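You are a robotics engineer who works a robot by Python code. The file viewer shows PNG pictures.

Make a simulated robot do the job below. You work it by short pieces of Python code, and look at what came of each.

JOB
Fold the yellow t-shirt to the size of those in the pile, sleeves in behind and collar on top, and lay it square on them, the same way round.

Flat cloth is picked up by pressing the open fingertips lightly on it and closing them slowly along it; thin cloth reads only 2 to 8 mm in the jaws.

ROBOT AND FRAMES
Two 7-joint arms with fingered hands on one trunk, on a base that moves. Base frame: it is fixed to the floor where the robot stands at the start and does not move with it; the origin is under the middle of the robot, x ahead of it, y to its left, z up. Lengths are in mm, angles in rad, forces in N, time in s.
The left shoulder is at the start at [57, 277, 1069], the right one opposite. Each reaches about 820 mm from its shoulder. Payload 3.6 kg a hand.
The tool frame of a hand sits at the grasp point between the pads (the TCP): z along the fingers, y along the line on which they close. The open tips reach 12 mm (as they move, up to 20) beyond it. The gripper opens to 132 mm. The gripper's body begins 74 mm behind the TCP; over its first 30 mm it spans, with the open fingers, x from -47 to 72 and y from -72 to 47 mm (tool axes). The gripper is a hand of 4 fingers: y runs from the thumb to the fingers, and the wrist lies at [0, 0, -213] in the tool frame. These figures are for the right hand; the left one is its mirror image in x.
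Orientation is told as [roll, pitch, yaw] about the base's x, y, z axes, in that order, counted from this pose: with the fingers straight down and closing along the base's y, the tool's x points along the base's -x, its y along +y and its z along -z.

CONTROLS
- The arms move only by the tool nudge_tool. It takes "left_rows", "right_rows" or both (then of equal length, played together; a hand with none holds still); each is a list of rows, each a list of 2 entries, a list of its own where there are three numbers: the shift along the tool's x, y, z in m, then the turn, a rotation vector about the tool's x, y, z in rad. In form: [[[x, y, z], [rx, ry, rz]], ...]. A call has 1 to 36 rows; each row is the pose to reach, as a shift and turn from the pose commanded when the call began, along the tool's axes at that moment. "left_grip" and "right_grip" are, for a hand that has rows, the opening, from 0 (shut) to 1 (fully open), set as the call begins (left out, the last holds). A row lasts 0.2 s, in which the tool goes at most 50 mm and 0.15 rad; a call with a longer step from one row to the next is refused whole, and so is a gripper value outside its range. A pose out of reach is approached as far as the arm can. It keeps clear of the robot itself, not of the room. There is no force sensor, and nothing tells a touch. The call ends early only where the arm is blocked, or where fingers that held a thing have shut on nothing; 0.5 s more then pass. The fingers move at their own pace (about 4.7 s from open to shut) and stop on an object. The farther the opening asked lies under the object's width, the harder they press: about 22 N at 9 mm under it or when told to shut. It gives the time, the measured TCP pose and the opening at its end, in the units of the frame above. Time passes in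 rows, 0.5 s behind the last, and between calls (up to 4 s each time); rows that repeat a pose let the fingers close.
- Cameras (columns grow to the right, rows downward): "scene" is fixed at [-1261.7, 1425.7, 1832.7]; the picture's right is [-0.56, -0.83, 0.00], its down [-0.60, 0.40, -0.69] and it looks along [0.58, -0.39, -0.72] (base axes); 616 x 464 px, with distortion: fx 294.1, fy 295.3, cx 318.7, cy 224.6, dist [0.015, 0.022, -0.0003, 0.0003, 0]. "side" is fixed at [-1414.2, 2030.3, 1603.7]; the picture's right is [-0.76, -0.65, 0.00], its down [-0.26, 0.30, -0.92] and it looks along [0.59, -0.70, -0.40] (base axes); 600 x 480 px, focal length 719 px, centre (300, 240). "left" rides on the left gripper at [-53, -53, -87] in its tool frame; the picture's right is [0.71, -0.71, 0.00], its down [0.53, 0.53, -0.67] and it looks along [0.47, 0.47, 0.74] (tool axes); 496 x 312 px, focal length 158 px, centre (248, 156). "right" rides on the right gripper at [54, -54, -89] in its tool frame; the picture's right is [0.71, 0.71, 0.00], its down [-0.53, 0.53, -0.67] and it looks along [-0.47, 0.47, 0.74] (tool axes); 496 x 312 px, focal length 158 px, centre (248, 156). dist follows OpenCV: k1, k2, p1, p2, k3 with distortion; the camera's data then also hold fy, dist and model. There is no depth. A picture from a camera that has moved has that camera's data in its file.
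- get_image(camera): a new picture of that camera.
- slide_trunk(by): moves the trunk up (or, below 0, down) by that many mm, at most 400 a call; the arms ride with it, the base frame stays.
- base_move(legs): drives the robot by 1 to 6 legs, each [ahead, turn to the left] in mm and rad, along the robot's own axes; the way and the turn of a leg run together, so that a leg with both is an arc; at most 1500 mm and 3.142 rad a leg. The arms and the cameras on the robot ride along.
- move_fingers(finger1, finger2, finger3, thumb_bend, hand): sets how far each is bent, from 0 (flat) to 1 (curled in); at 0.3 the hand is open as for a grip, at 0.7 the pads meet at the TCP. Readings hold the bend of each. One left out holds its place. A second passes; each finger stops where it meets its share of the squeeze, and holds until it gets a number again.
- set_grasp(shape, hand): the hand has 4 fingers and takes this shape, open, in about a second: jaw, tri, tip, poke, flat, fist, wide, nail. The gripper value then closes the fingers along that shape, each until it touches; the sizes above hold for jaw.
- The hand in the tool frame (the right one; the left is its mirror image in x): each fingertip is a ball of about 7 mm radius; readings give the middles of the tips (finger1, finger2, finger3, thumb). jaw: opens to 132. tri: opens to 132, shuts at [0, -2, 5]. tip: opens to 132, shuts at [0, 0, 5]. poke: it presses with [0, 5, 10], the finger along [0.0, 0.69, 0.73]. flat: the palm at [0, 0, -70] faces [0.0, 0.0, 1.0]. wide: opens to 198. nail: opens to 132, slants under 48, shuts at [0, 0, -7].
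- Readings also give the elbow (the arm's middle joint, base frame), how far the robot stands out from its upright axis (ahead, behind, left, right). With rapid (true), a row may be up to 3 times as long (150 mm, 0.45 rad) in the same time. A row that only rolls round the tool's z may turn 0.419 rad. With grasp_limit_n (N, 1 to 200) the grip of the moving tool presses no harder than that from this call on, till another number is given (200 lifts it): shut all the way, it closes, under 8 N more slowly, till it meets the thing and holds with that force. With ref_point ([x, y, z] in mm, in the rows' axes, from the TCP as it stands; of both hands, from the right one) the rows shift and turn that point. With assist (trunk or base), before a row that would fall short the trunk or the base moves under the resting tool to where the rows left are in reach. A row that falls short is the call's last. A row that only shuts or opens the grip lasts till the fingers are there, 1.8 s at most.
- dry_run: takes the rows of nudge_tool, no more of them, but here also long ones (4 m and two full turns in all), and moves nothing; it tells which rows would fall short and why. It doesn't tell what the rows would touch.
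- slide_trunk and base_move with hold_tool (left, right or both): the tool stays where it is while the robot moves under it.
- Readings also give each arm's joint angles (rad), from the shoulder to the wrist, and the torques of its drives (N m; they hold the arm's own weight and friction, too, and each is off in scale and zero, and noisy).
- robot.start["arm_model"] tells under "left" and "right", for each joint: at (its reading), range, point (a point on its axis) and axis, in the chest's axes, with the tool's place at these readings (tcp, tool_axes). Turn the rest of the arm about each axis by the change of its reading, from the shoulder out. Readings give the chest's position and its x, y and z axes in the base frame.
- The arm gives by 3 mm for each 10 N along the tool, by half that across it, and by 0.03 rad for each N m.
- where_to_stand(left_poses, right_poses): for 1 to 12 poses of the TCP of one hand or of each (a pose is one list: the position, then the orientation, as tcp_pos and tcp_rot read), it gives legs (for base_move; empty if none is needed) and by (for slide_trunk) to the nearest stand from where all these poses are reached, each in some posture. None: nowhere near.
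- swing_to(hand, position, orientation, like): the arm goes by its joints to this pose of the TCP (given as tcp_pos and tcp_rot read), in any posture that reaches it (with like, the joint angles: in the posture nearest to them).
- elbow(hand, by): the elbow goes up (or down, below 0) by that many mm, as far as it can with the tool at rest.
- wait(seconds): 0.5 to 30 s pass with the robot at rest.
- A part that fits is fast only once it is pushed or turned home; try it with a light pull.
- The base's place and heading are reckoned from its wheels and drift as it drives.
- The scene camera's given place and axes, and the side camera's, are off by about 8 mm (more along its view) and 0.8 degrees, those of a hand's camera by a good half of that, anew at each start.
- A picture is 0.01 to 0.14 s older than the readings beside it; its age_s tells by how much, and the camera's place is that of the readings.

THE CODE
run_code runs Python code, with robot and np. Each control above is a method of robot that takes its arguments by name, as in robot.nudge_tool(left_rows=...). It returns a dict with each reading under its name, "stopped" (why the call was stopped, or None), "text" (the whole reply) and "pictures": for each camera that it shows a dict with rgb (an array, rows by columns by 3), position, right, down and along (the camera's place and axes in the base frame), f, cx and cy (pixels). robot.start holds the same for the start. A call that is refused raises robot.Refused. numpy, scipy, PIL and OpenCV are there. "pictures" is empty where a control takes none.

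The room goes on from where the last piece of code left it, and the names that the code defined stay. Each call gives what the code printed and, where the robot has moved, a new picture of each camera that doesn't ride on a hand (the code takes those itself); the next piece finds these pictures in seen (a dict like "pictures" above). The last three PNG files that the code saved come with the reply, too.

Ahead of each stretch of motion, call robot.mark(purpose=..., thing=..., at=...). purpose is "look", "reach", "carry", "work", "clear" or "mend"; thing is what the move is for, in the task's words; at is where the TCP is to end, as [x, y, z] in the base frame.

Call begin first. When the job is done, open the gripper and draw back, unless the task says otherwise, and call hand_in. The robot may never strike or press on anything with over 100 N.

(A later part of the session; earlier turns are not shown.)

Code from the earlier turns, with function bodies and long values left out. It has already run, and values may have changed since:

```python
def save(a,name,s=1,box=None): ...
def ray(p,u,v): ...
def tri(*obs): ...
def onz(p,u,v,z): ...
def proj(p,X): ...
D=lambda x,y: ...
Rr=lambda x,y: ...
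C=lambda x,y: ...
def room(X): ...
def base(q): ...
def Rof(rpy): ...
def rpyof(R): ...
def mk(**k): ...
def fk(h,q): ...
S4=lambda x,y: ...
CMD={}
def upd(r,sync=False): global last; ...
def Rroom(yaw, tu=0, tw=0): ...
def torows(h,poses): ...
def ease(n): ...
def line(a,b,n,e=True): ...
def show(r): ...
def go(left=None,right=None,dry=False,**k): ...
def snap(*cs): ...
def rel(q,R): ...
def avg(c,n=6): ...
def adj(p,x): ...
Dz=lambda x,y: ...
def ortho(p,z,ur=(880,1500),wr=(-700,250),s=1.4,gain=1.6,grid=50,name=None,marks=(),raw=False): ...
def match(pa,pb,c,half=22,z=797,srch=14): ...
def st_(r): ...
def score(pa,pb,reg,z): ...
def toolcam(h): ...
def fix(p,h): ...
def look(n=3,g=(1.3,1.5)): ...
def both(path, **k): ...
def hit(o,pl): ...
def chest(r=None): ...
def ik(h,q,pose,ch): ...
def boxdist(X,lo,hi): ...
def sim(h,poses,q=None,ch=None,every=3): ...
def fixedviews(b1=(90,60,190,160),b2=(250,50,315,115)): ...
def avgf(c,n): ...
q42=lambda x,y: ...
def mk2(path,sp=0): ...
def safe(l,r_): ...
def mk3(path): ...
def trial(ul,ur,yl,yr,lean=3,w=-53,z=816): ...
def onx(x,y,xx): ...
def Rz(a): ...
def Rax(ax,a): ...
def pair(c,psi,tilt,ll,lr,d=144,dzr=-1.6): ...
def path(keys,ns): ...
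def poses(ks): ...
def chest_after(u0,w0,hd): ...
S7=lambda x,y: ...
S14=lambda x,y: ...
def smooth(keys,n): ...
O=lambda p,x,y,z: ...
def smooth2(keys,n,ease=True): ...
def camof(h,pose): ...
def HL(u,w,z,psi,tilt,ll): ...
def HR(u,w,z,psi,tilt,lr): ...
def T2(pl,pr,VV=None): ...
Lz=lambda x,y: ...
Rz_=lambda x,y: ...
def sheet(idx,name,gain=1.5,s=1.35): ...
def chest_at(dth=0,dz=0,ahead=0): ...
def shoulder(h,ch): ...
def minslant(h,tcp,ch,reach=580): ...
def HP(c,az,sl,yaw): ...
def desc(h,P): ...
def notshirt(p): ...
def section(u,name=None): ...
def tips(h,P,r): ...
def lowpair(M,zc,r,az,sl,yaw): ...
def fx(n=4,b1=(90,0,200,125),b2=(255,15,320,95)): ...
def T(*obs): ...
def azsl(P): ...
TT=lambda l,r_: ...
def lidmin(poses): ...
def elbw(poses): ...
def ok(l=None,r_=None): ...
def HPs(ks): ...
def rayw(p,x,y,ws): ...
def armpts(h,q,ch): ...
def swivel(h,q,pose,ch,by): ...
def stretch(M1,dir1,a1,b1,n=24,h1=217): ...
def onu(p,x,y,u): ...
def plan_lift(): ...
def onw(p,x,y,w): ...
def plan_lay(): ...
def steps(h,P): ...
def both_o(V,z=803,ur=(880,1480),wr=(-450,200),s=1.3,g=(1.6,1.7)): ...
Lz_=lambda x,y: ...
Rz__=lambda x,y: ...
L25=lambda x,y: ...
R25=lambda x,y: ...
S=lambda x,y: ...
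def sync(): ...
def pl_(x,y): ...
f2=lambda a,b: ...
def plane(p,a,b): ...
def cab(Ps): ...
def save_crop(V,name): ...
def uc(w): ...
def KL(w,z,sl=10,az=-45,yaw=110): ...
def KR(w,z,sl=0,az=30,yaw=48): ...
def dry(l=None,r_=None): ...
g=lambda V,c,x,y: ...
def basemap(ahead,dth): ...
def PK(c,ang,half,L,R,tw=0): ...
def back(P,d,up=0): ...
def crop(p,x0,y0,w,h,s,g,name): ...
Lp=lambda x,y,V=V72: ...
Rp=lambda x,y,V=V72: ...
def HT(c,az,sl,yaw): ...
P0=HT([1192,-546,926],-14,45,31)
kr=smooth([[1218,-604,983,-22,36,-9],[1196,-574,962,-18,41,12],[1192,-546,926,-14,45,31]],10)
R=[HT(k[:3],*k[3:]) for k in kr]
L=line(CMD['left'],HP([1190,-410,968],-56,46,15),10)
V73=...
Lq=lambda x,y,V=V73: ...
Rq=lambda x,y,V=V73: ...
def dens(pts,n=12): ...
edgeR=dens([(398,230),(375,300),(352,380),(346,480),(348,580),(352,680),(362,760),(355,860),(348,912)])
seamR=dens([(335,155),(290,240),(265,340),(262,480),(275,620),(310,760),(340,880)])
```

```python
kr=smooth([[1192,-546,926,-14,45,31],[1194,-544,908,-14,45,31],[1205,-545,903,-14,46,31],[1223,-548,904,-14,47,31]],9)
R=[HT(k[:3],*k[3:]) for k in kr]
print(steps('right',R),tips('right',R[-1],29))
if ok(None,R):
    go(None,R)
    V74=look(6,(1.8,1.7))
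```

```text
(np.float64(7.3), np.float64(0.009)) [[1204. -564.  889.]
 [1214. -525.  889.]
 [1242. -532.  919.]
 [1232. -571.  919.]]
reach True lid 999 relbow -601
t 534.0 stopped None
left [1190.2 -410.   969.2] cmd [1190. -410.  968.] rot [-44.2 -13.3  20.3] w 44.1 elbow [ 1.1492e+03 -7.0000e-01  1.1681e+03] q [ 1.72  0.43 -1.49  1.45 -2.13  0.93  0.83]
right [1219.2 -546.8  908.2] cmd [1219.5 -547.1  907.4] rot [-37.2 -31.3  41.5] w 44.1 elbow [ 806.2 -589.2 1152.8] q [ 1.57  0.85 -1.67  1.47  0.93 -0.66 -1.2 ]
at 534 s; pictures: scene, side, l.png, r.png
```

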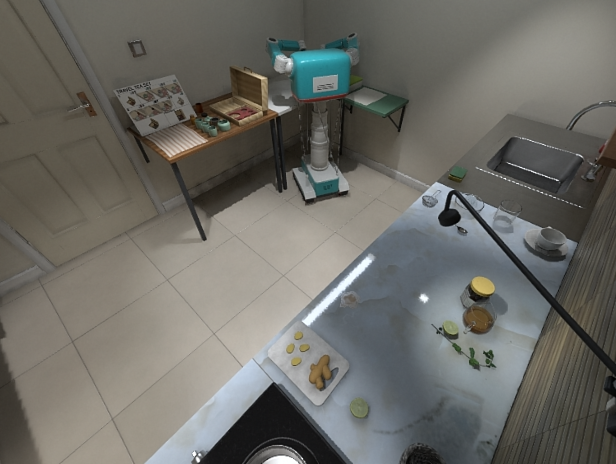

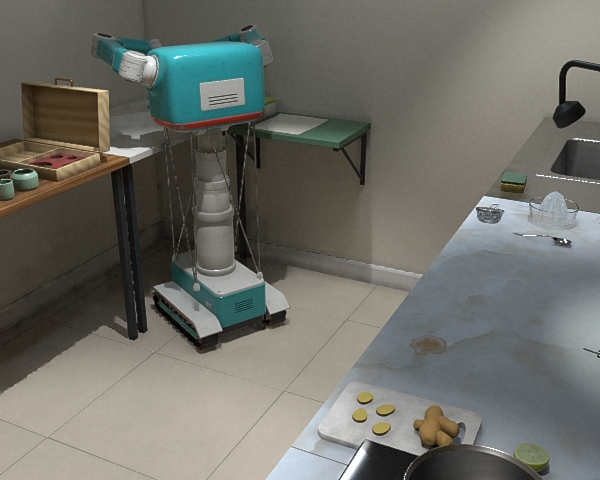

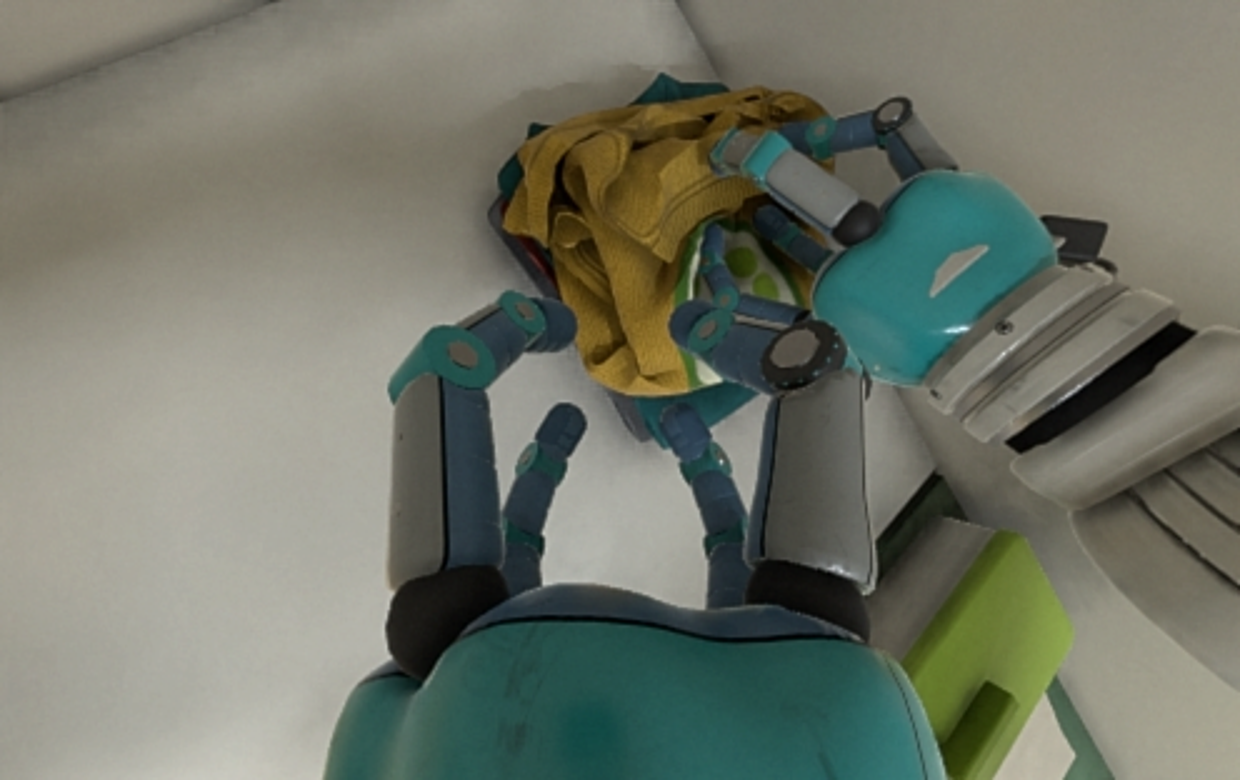

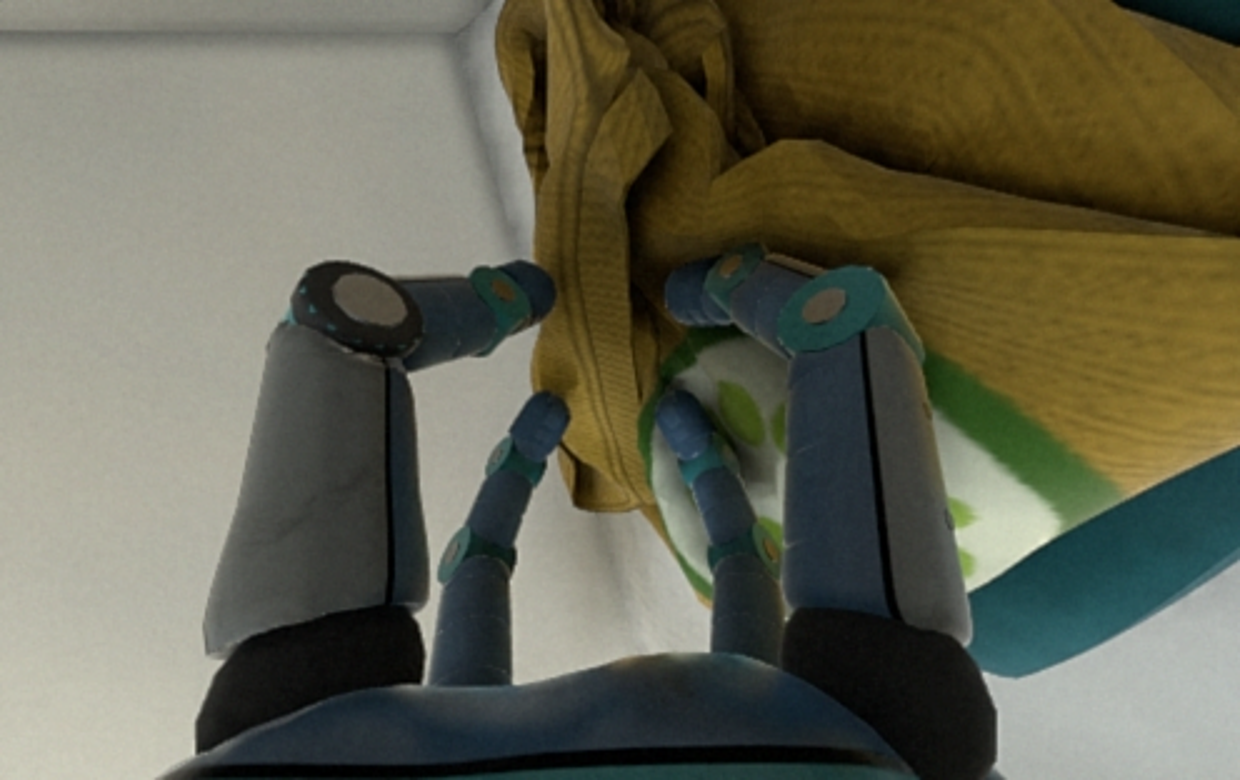

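```python
crop(V74['left'],190,20,160,160,7,2.2,'l.png')
crop(V74['right'],190,0,200,220,5,2.4,'r.png')
both_o(V74,z=865,ur=(1050,1400),wr=(-700,-380),s=2.2,g=(1.9,1.9))
```

```text
at 534 s; pictures: l.png, r.png, o.png
```

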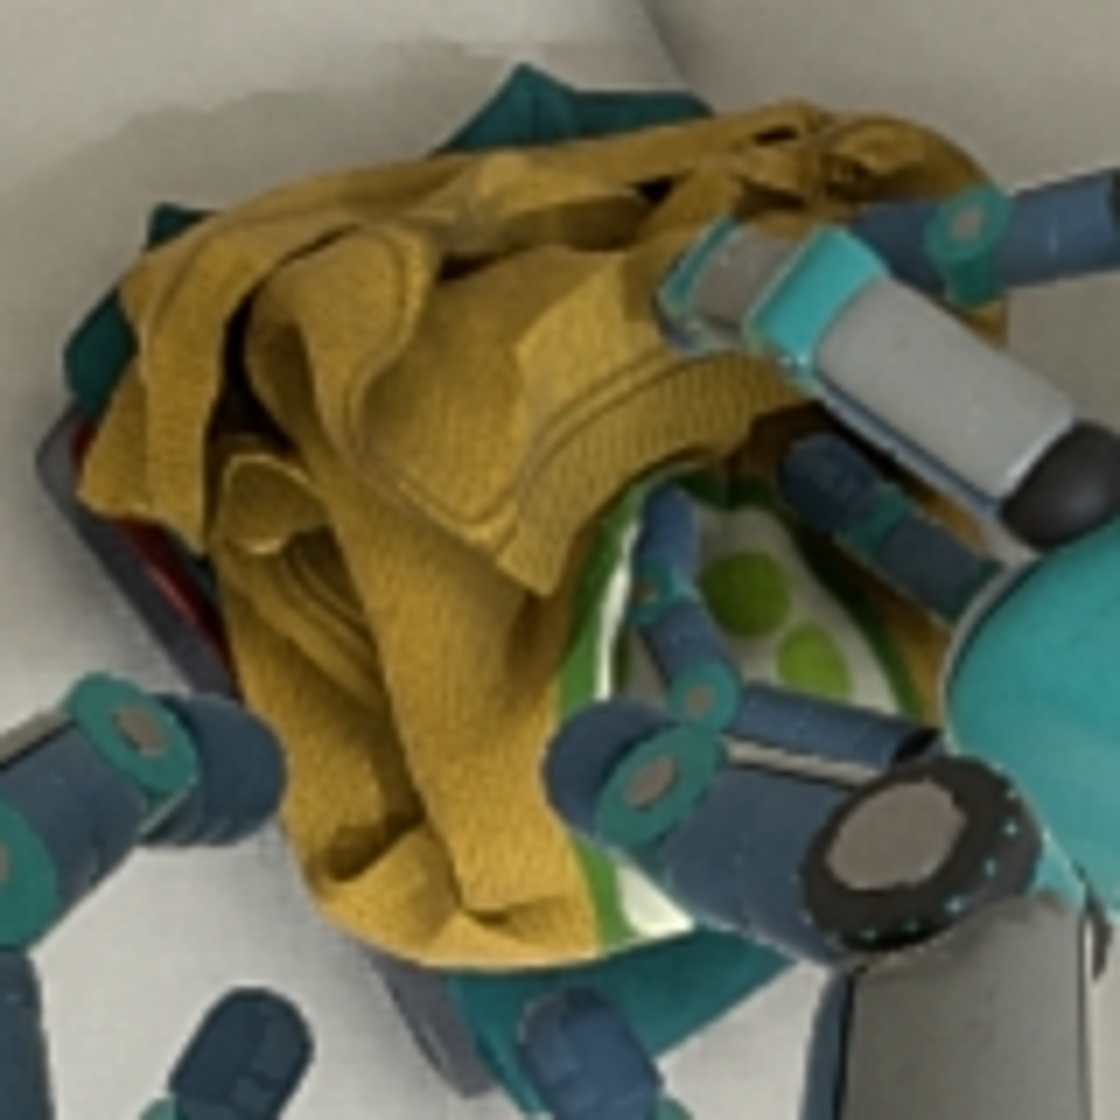

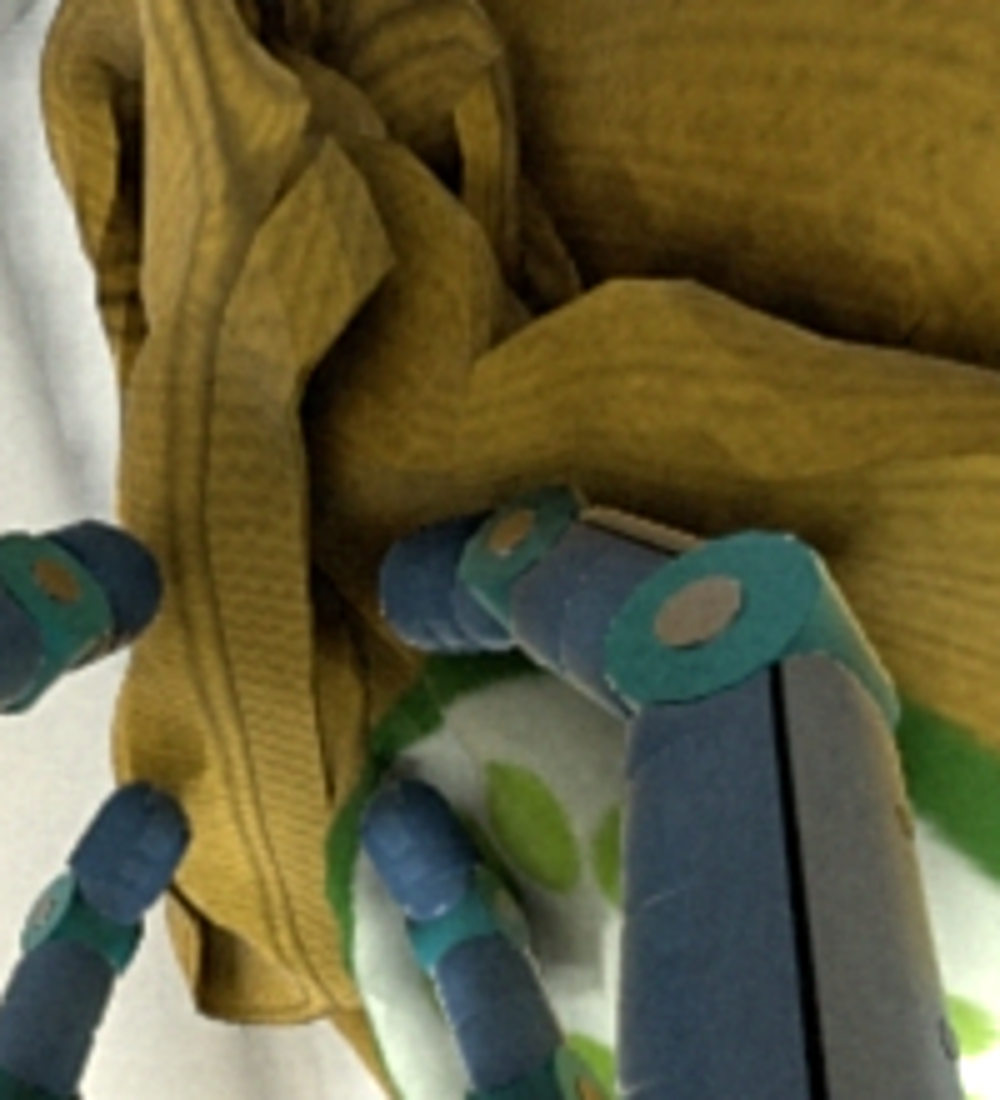

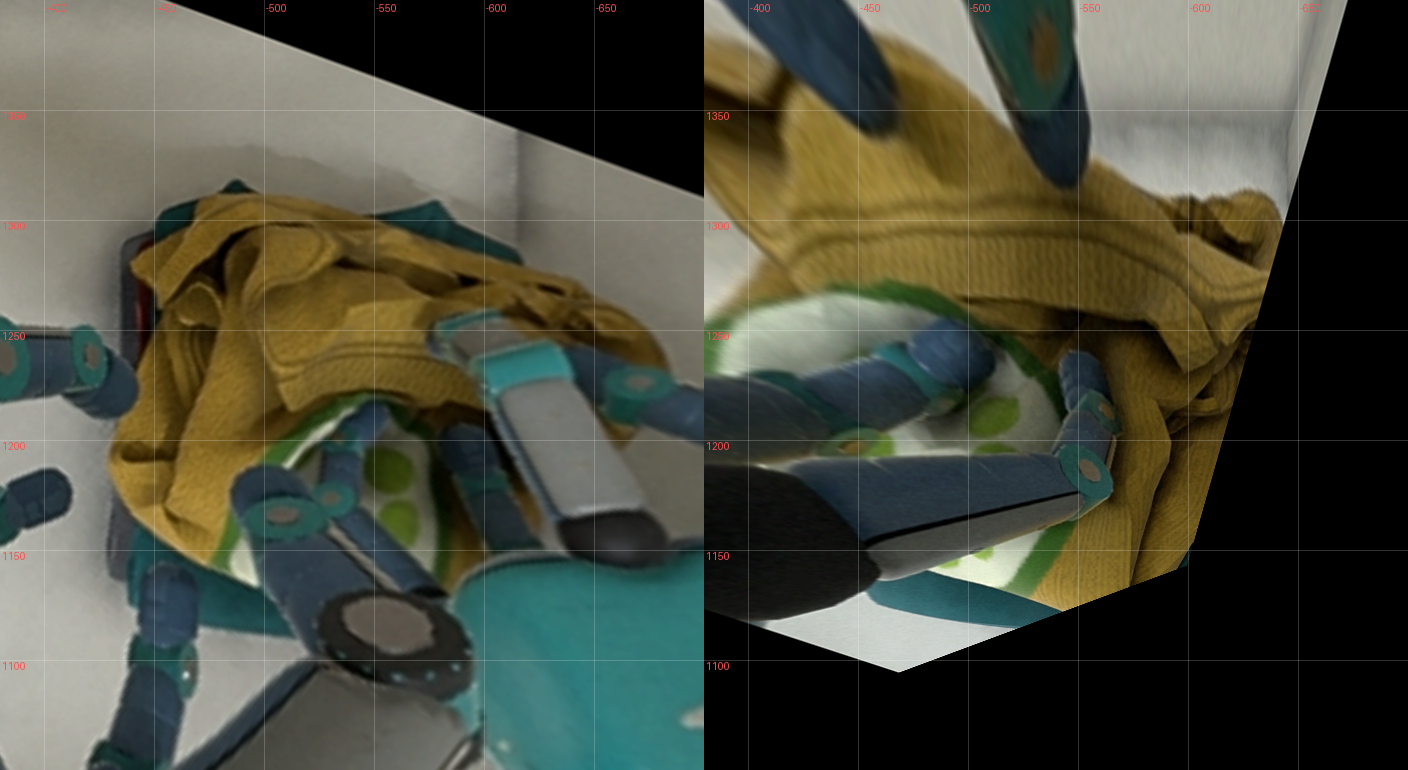

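```python
V=V74
edgeR=dens([(392,262),(340,335),(302,400),(308,520),(314,660),(328,800),(335,900),(362,1005)])
for p in [(548,595),(580,540),(625,485),(690,455),(735,450),(790,410)]:
    c=[(T(Lq(*p,V),Rq(*q,V)),q) for q in edgeR];c.sort(key=lambda t:sum(t[0][1]));print(p,c[0])
seamR=dens([(325,145),(250,240),(215,380),(208,520),(230,680),(270,860),(300,980)])
for p in [(520,520),(545,460),(600,410),(670,370),(740,352)]:
    c=[(T(Lq(*p,V),Rq(*q,V)),q) for q in seamR];c.sort(key=lambda t:sum(t[0][1]));print('seam',p,c[0])
print('tipLL',T(Lq(668,518,V),Rq(405,820,V)),'tipLR',T(Lq(815,470,V),Rq(432,590,V)))
print('spot',T(Lq(748,595,V),Rq(640,860,V)))
```

```text
(548, 595) ((array([1217., -492.,  902.]), [3.1, 3.1]), array([ 362., 1005.]))
(580, 540) ((array([1219., -501.,  903.]), [0.2, 0.2]), array([354.63636364, 976.36363636]))
(625, 485) ((array([1222., -517.,  901.]), [0.2, 0.2]), array([334.36363636, 890.90909091]))
(690, 455) ((array([1220., -532.,  902.]), [0.1, 0.1]), array([329.27272727, 818.18181818]))
(735, 450) ((array([1215., -539.,  905.]), [0.1, 0.1]), array([328., 800.]))
(790, 410) ((array([1215., -556.,  904.]), [0.1, 0.1]), array([316.54545455, 685.45454545]))
seam (520, 520) ((array([1230., -493.,  905.]), [2.3, 2.3]), array([300., 980.]))
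seam (545, 460) ((array([1234., -503.,  904.]), [0.1, 0.1]), array([289.09090909, 936.36363636]))
seam (600, 410) ((array([1235., -518.,  904.]), [0.2, 0.2]), array([270., 860.]))
seam (670, 370) ((array([1234., -536.,  904.]), [0.3, 0.3]), array([251.81818182, 778.18181818]))
seam (740, 352) ((array([1230., -549.,  907.]), [0.0, 0.0]), array([237.27272727, 712.72727273]))
tipLL (array([1213., -528.,  892.]), [0.9, 0.9]) tipLR (array([1203., -565.,  893.]), [1.2, 1.2])
spot (array([1185., -535.,  888.]), [5.1, 5.1])
at 534 s; pictures: none, as the robot has not moved
```

```python
P1=HT([1231,-550,905],-14,47,31)
R=line(CMD['right'],P1,6)+[P1]*3
if ok(None,R):
    r=go(None,R,right_grip=0.0)
    V75=look(6,(1.8,1.7))
```

```text
reach True lid 999 relbow -587
t 539.1 stopped None
left [1190.2 -409.9  968.6] cmd [1190. -410.  968.] rot [-44.2 -13.3  20.3] w 44.1 elbow [ 1.1492e+03 -7.0000e-01  1.1681e+03] q [ 1.72  0.43 -1.49  1.45 -2.14  0.93  0.83]
right [1226.9 -549.1  909.6] cmd [1227.5 -549.1  908.4] rot [-37.2 -31.3  41.5] w 0.0 elbow [ 811.3 -585.4 1152.1] q [ 1.57  0.83 -1.67  1.42  0.96 -0.65 -1.23]
at 540 s; pictures: scene, side, l.png, r.png
```

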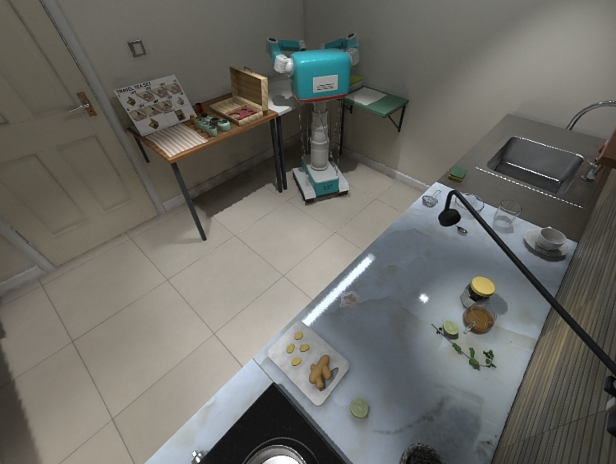

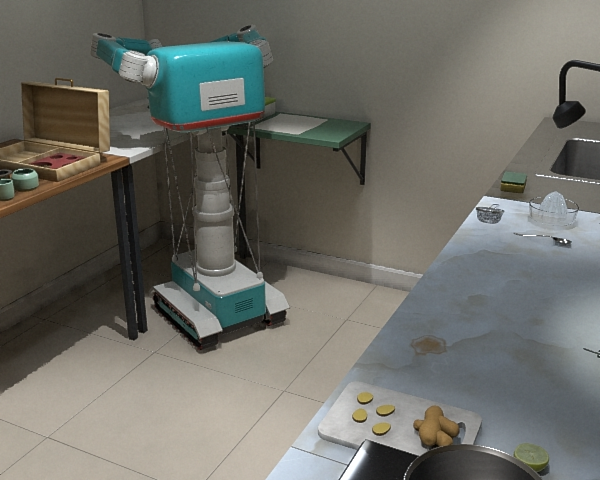

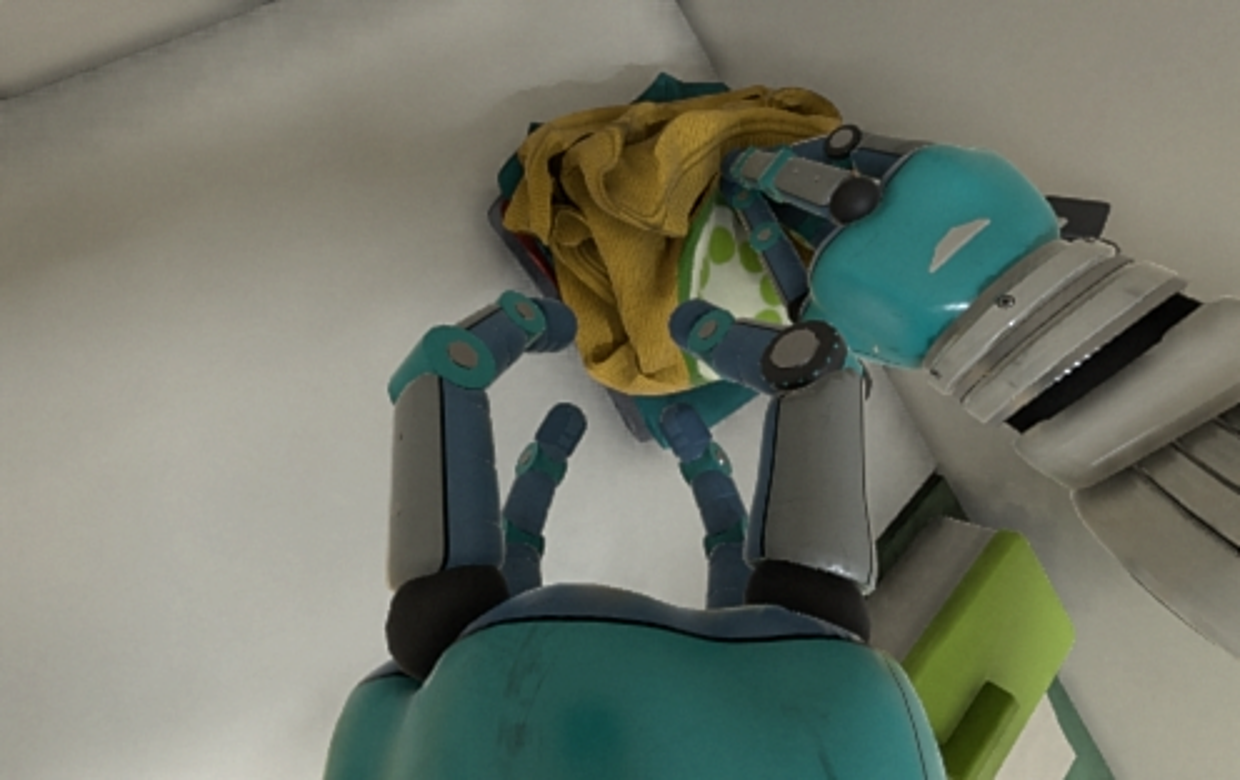

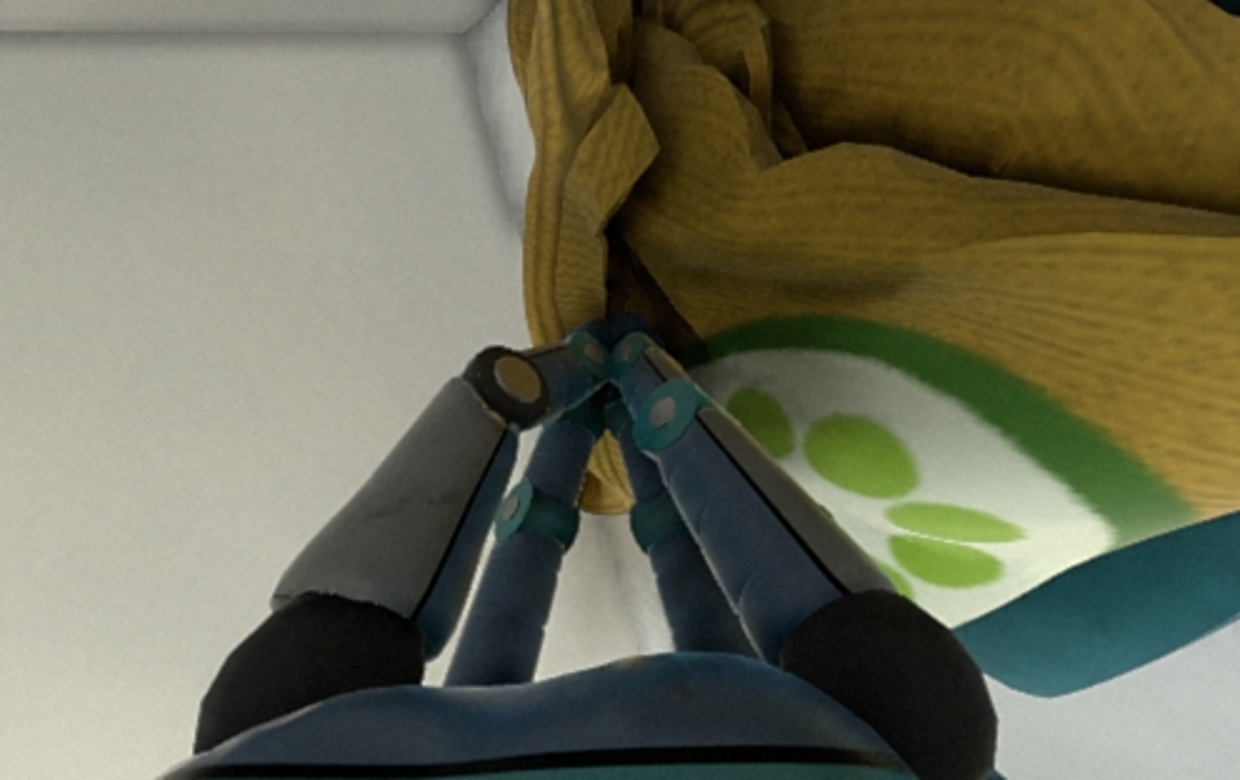

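```python
P1=HT([1240,-551,930],-14,47,31)
R=line(CMD['right'],P1,5)
if ok(None,R):
    r=go(None,R)
    V76=look(6,(1.8,1.7))
```

```text
reach True lid 999 relbow -583
t 545.1 stopped None
left [1190.2 -409.9  968.6] cmd [1190. -410.  968.] rot [-44.2 -13.3  20.3] w 44.1 elbow [ 1.1492e+03 -7.0000e-01  1.1681e+03] q [ 1.72  0.43 -1.49  1.45 -2.14  0.93  0.83]
right [1236.  -550.1  934.9] cmd [1236.5 -550.1  933.4] rot [-37.2 -31.3  41.5] w 0.0 elbow [ 814.3 -581.  1165.1] q [ 1.62  0.82 -1.66  1.39  1.06 -0.67 -1.3 ]
at 545 s; pictures: scene, side, l.png, r.png
```

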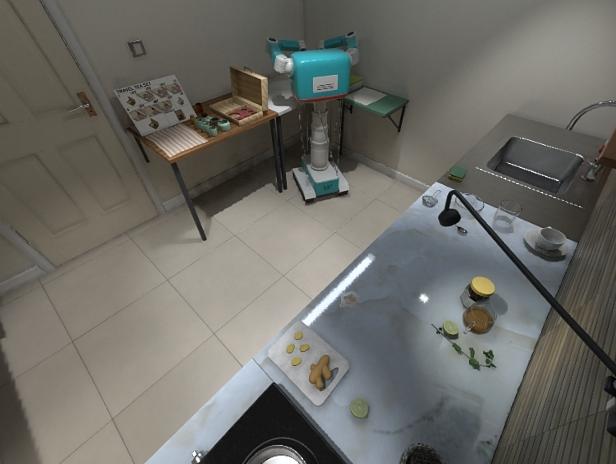

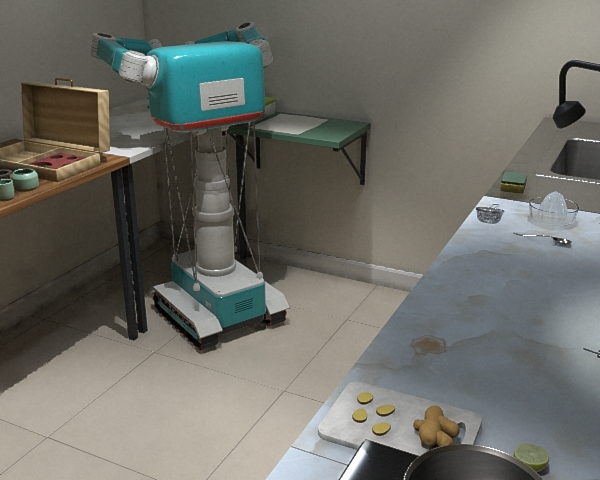

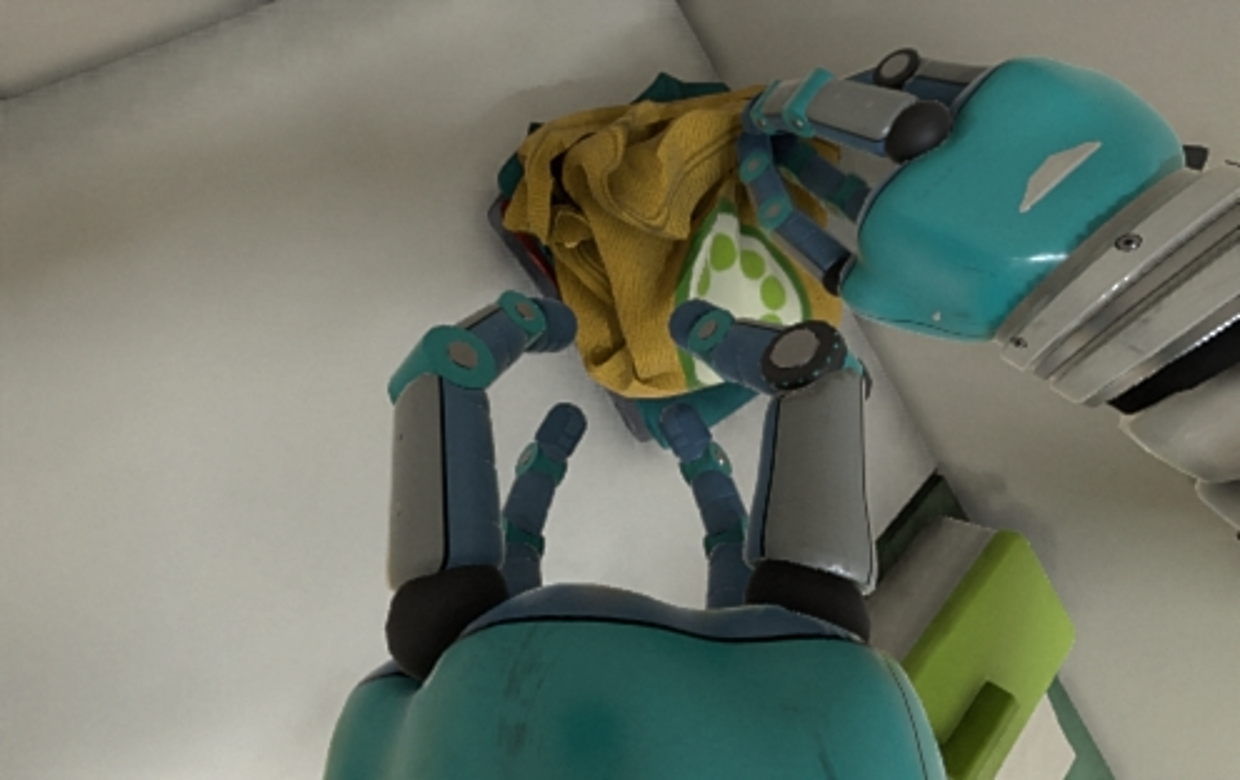

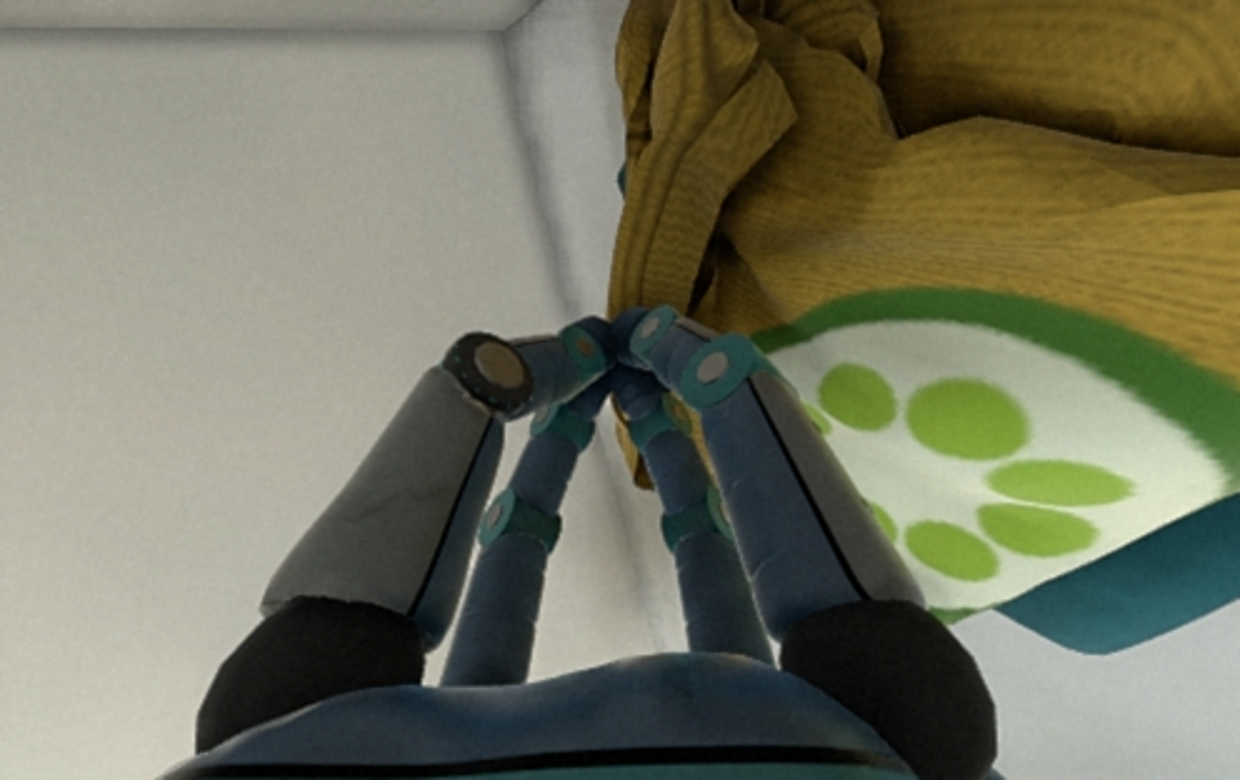

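```python
crop(V76['left'],190,20,160,160,7,2.2,'l.png')
crop(V76['right'],230,0,200,220,5,2.6,'r.png')
crop(V75['right'],190,0,200,220,5,2.6,'o.png')
```

```text
at 545 s; pictures: l.png, r.png, o.png
```

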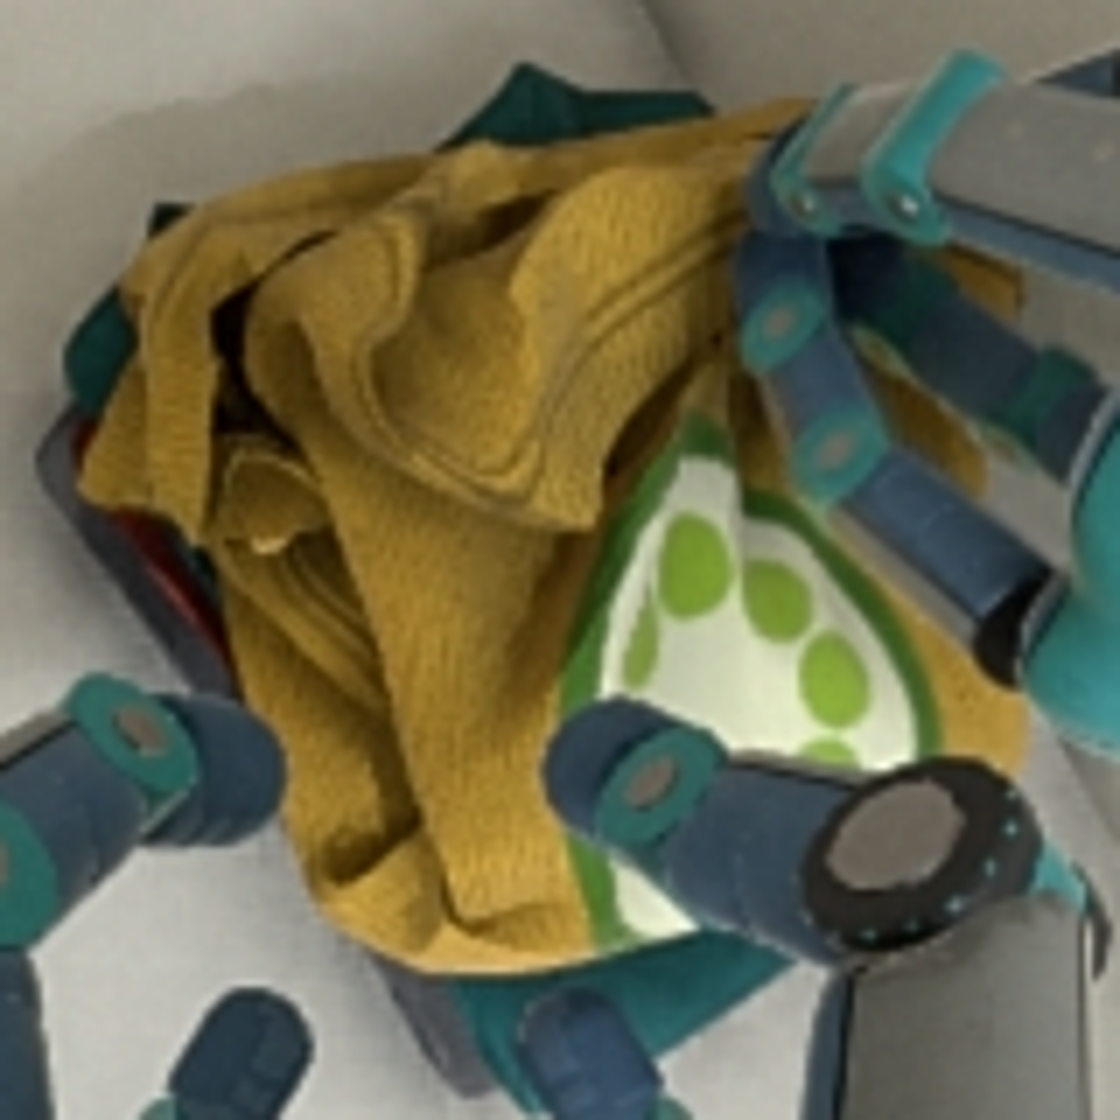

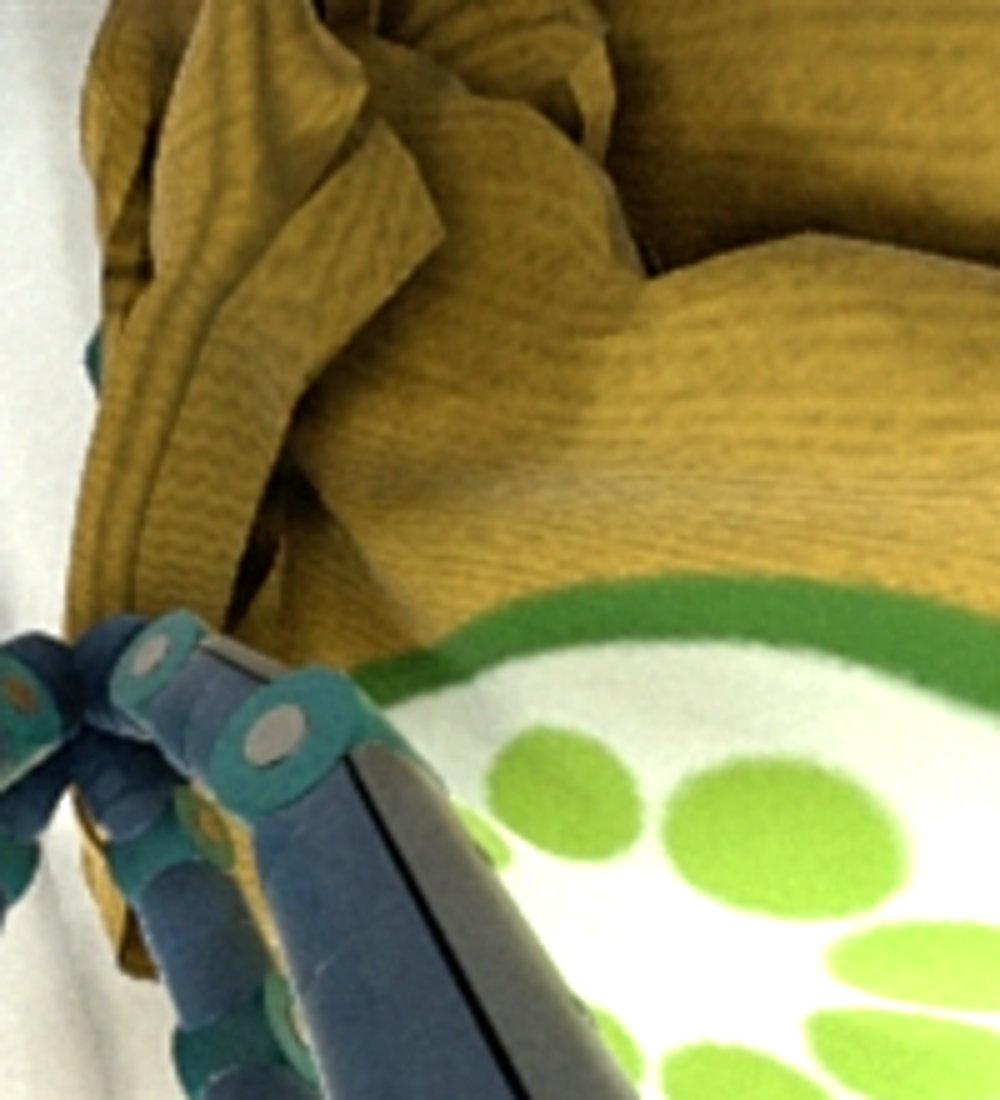

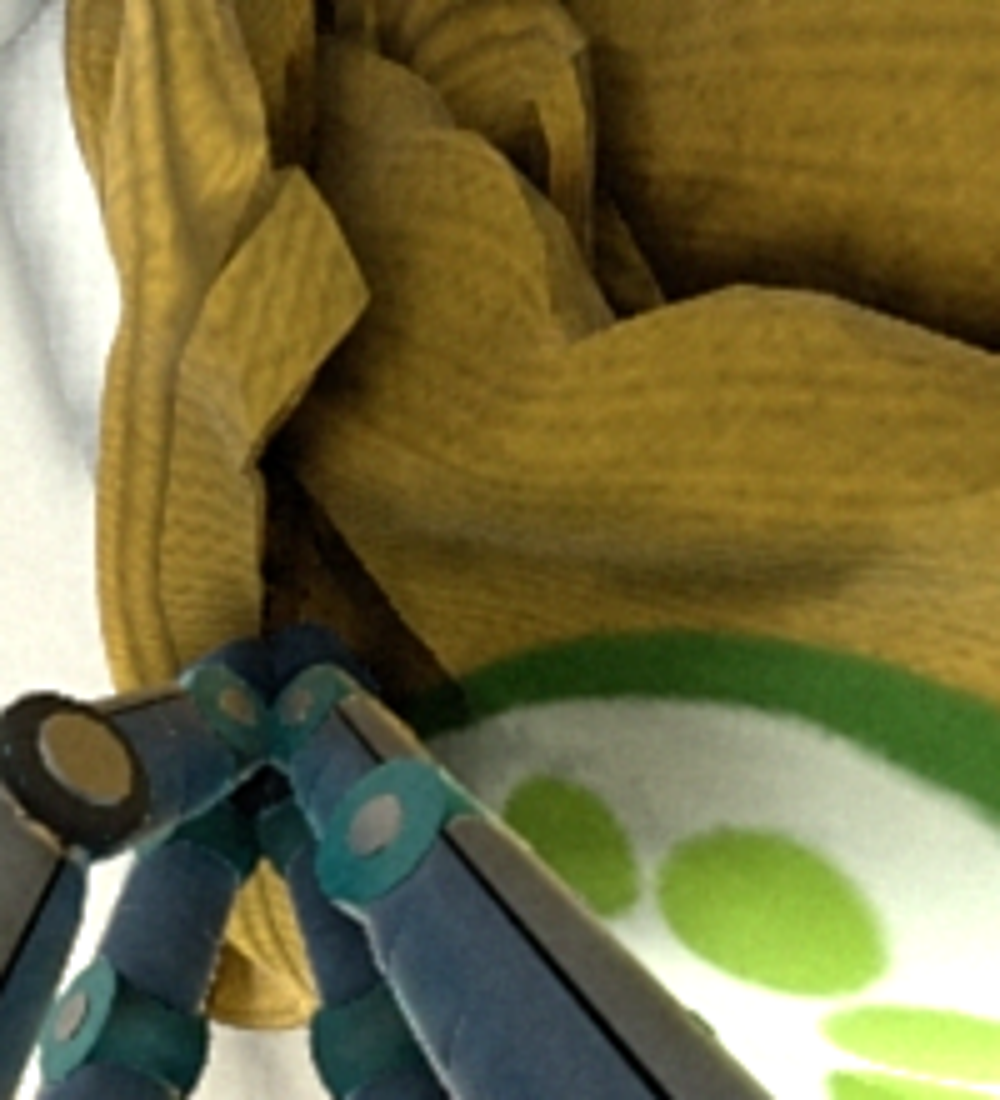

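```python
V=V76
Rr=lambda x,y,V=V76:(V['right'],230+(x+.5)/5-.5,(y+.5)/5-.5)
print('Rtip',T(Rr(443,235),Rq(368,295,V75)),T(Rr(380,120),Rq(298,168,V75)))
print('edge kink',T(Rr(292,410),Rq(248,465,V75)))
print('spots',T(Lq(778,600,V),Rr(565,793)),T(Lq(835,678,V),Rr(785,835)),T(Lq(697,565,V),Rr(450,830)))
print('ring',T(Lq(745,490,V),Rr(430,650)))
edgeR=dens([(443,235),(292,410),(255,520),(225,635),(215,750),(250,900)])
for p in [(598,528),(602,465),(650,400),(700,345),(730,320)]:
    c=[(T(Lq(*p,V),Rr(*q)),q) for q in edgeR];c.sort(key=lambda t:sum(t[0][1]));print(p,c[0])
ridge=dens([(160,280),(105,390),(75,520),(68,620),(75,800),(115,940),(130,975)])
for p in [(515,290),(540,220),(610,170),(720,160)]:
    c=[(T(Lq(*p,V),Rr(*q)),q) for q in ridge];c.sort(key=lambda t:sum(t[0][1]));print('ridge',p,c[0])
print('hem L corner', T(Lq(80,490,V),Lp(160,440)))
for z in (860,880,900):print(z,[room(onz(*Lq(*p,V),z)).round()[:2].tolist() for p in [(80,490),(125,280),(250,190),(440,152),(800,100),(400,215),(290,270),(330,925),(430,975),(600,955)]])
```

```text
Rtip (array([1203., -599.,  909.]), [0.6, 0.6]) (array([1210., -608.,  908.]), [0.6, 0.6])
edge kink (array([1216., -587.,  914.]), [0.2, 0.2])
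spots (array([1188., -538.,  895.]), [2.5, 2.5]) (array([1168., -540.,  895.]), [2.1, 2.1]) (array([1203., -526.,  895.]), [1.7, 1.7])
ring (array([1210., -551.,  890.]), [2.4, 2.4])
(598, 528) ((array([1225., -507.,  907.]), [7.3, 7.3]), array([250., 900.]))
(602, 465) ((array([1229., -510.,  910.]), [2.1, 2.1]), array([250., 900.]))
(650, 400) ((array([1231., -522.,  912.]), [0.0, 0.0]), array([237.27272727, 845.45454545]))
(700, 345) ((array([1241., -591.,  853.]), [0.2, 0.2]), array([388.09090909, 298.63636364]))
(730, 320) ((array([1240., -585.,  871.]), [0.0, 0.0]), array([333.18181818, 362.27272727]))
ridge (515, 290) ((array([1257., -504.,  921.]), [0.3, 0.3]), array([104.09090909, 901.81818182]))
ridge (540, 220) ((array([1265., -518.,  917.]), [0.3, 0.3]), array([ 78.63636364, 812.72727273]))
ridge (610, 170) ((array([1267., -540.,  912.]), [0.2, 0.2]), array([ 71.18181818, 701.81818182]))
ridge (720, 160) ((array([1258., -558.,  916.]), [0.0, 0.0]), array([ 68., 620.]))
hem L corner (array([1294., -460.,  826.]), [9.3, 9.3])
860 [[1284.0, -441.0], [1313.0, -474.0], [1316.0, -508.0], [1305.0, -552.0], [1275.0, -648.0], [1298.0, -535.0], [1299.0, -506.0], [1186.0, -429.0], [1164.0, -441.0], [1142.0, -476.0]]
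880 [[1278.0, -436.0], [1304.0, -466.0], [1307.0, -497.0], [1296.0, -537.0], [1269.0, -624.0], [1290.0, -521.0], [1292.0, -495.0], [1188.0, -425.0], [1168.0, -435.0], [1149.0, -467.0]]
900 [[1271.0, -430.0], [1295.0, -457.0], [1298.0, -486.0], [1288.0, -521.0], [1264.0, -600.0], [1283.0, -508.0], [1284.0, -484.0], [1191.0, -420.0], [1173.0, -430.0], [1155.0, -459.0]]
at 545 s; pictures: none, as the robot has not moved
```

```python
k1=smooth([[1240,-551,930,-14,47,31],[1226,-548,926,-14,44,31],[1224,-547,913,-14,41,31]],8)
k2=smooth([[1224,-547,913,-14,41,31],[1240,-549,910,-14,41,31],[1262,-553,911,-14,42,31]],7)
R=[HT(k[:3],*k[3:]) for k in k1+k2]
print(steps('right',R),tips('right',R[-1],29))
if ok(None,R):
    go(None,R,right_grip=0.33)
    V77=look(6,(1.8,1.7))
    crop(V77['left'],190,10,160,160,7,2.2,'l.png')
    crop(V77['right'],170,0,220,220,5,2.6,'r.png')
```

```text
(np.float64(8.7), np.float64(0.019)) [[1242. -569.  897.]
 [1252. -529.  897.]
 [1282. -537.  925.]
 [1272. -577.  925.]]
reach True lid 999 relbow -583
t 548.9 stopped None
left [1190.3 -410.   968.6] cmd [1190. -410.  968.] rot [-44.2 -13.3  20.3] w 44.1 elbow [ 1.1492e+03 -7.0000e-01  1.1681e+03] q [ 1.73  0.43 -1.49  1.45 -2.13  0.93  0.83]
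right [1258.3 -552.7  915.7] cmd [1258.8 -552.2  914.7] rot [-32.5 -28.4  39.4] w 45.6 elbow [ 842.  -556.8 1153.2] q [ 1.62  0.7  -1.67  1.16  1.31 -0.67 -1.55]
at 549 s; pictures: scene, side, l.png, r.png
```

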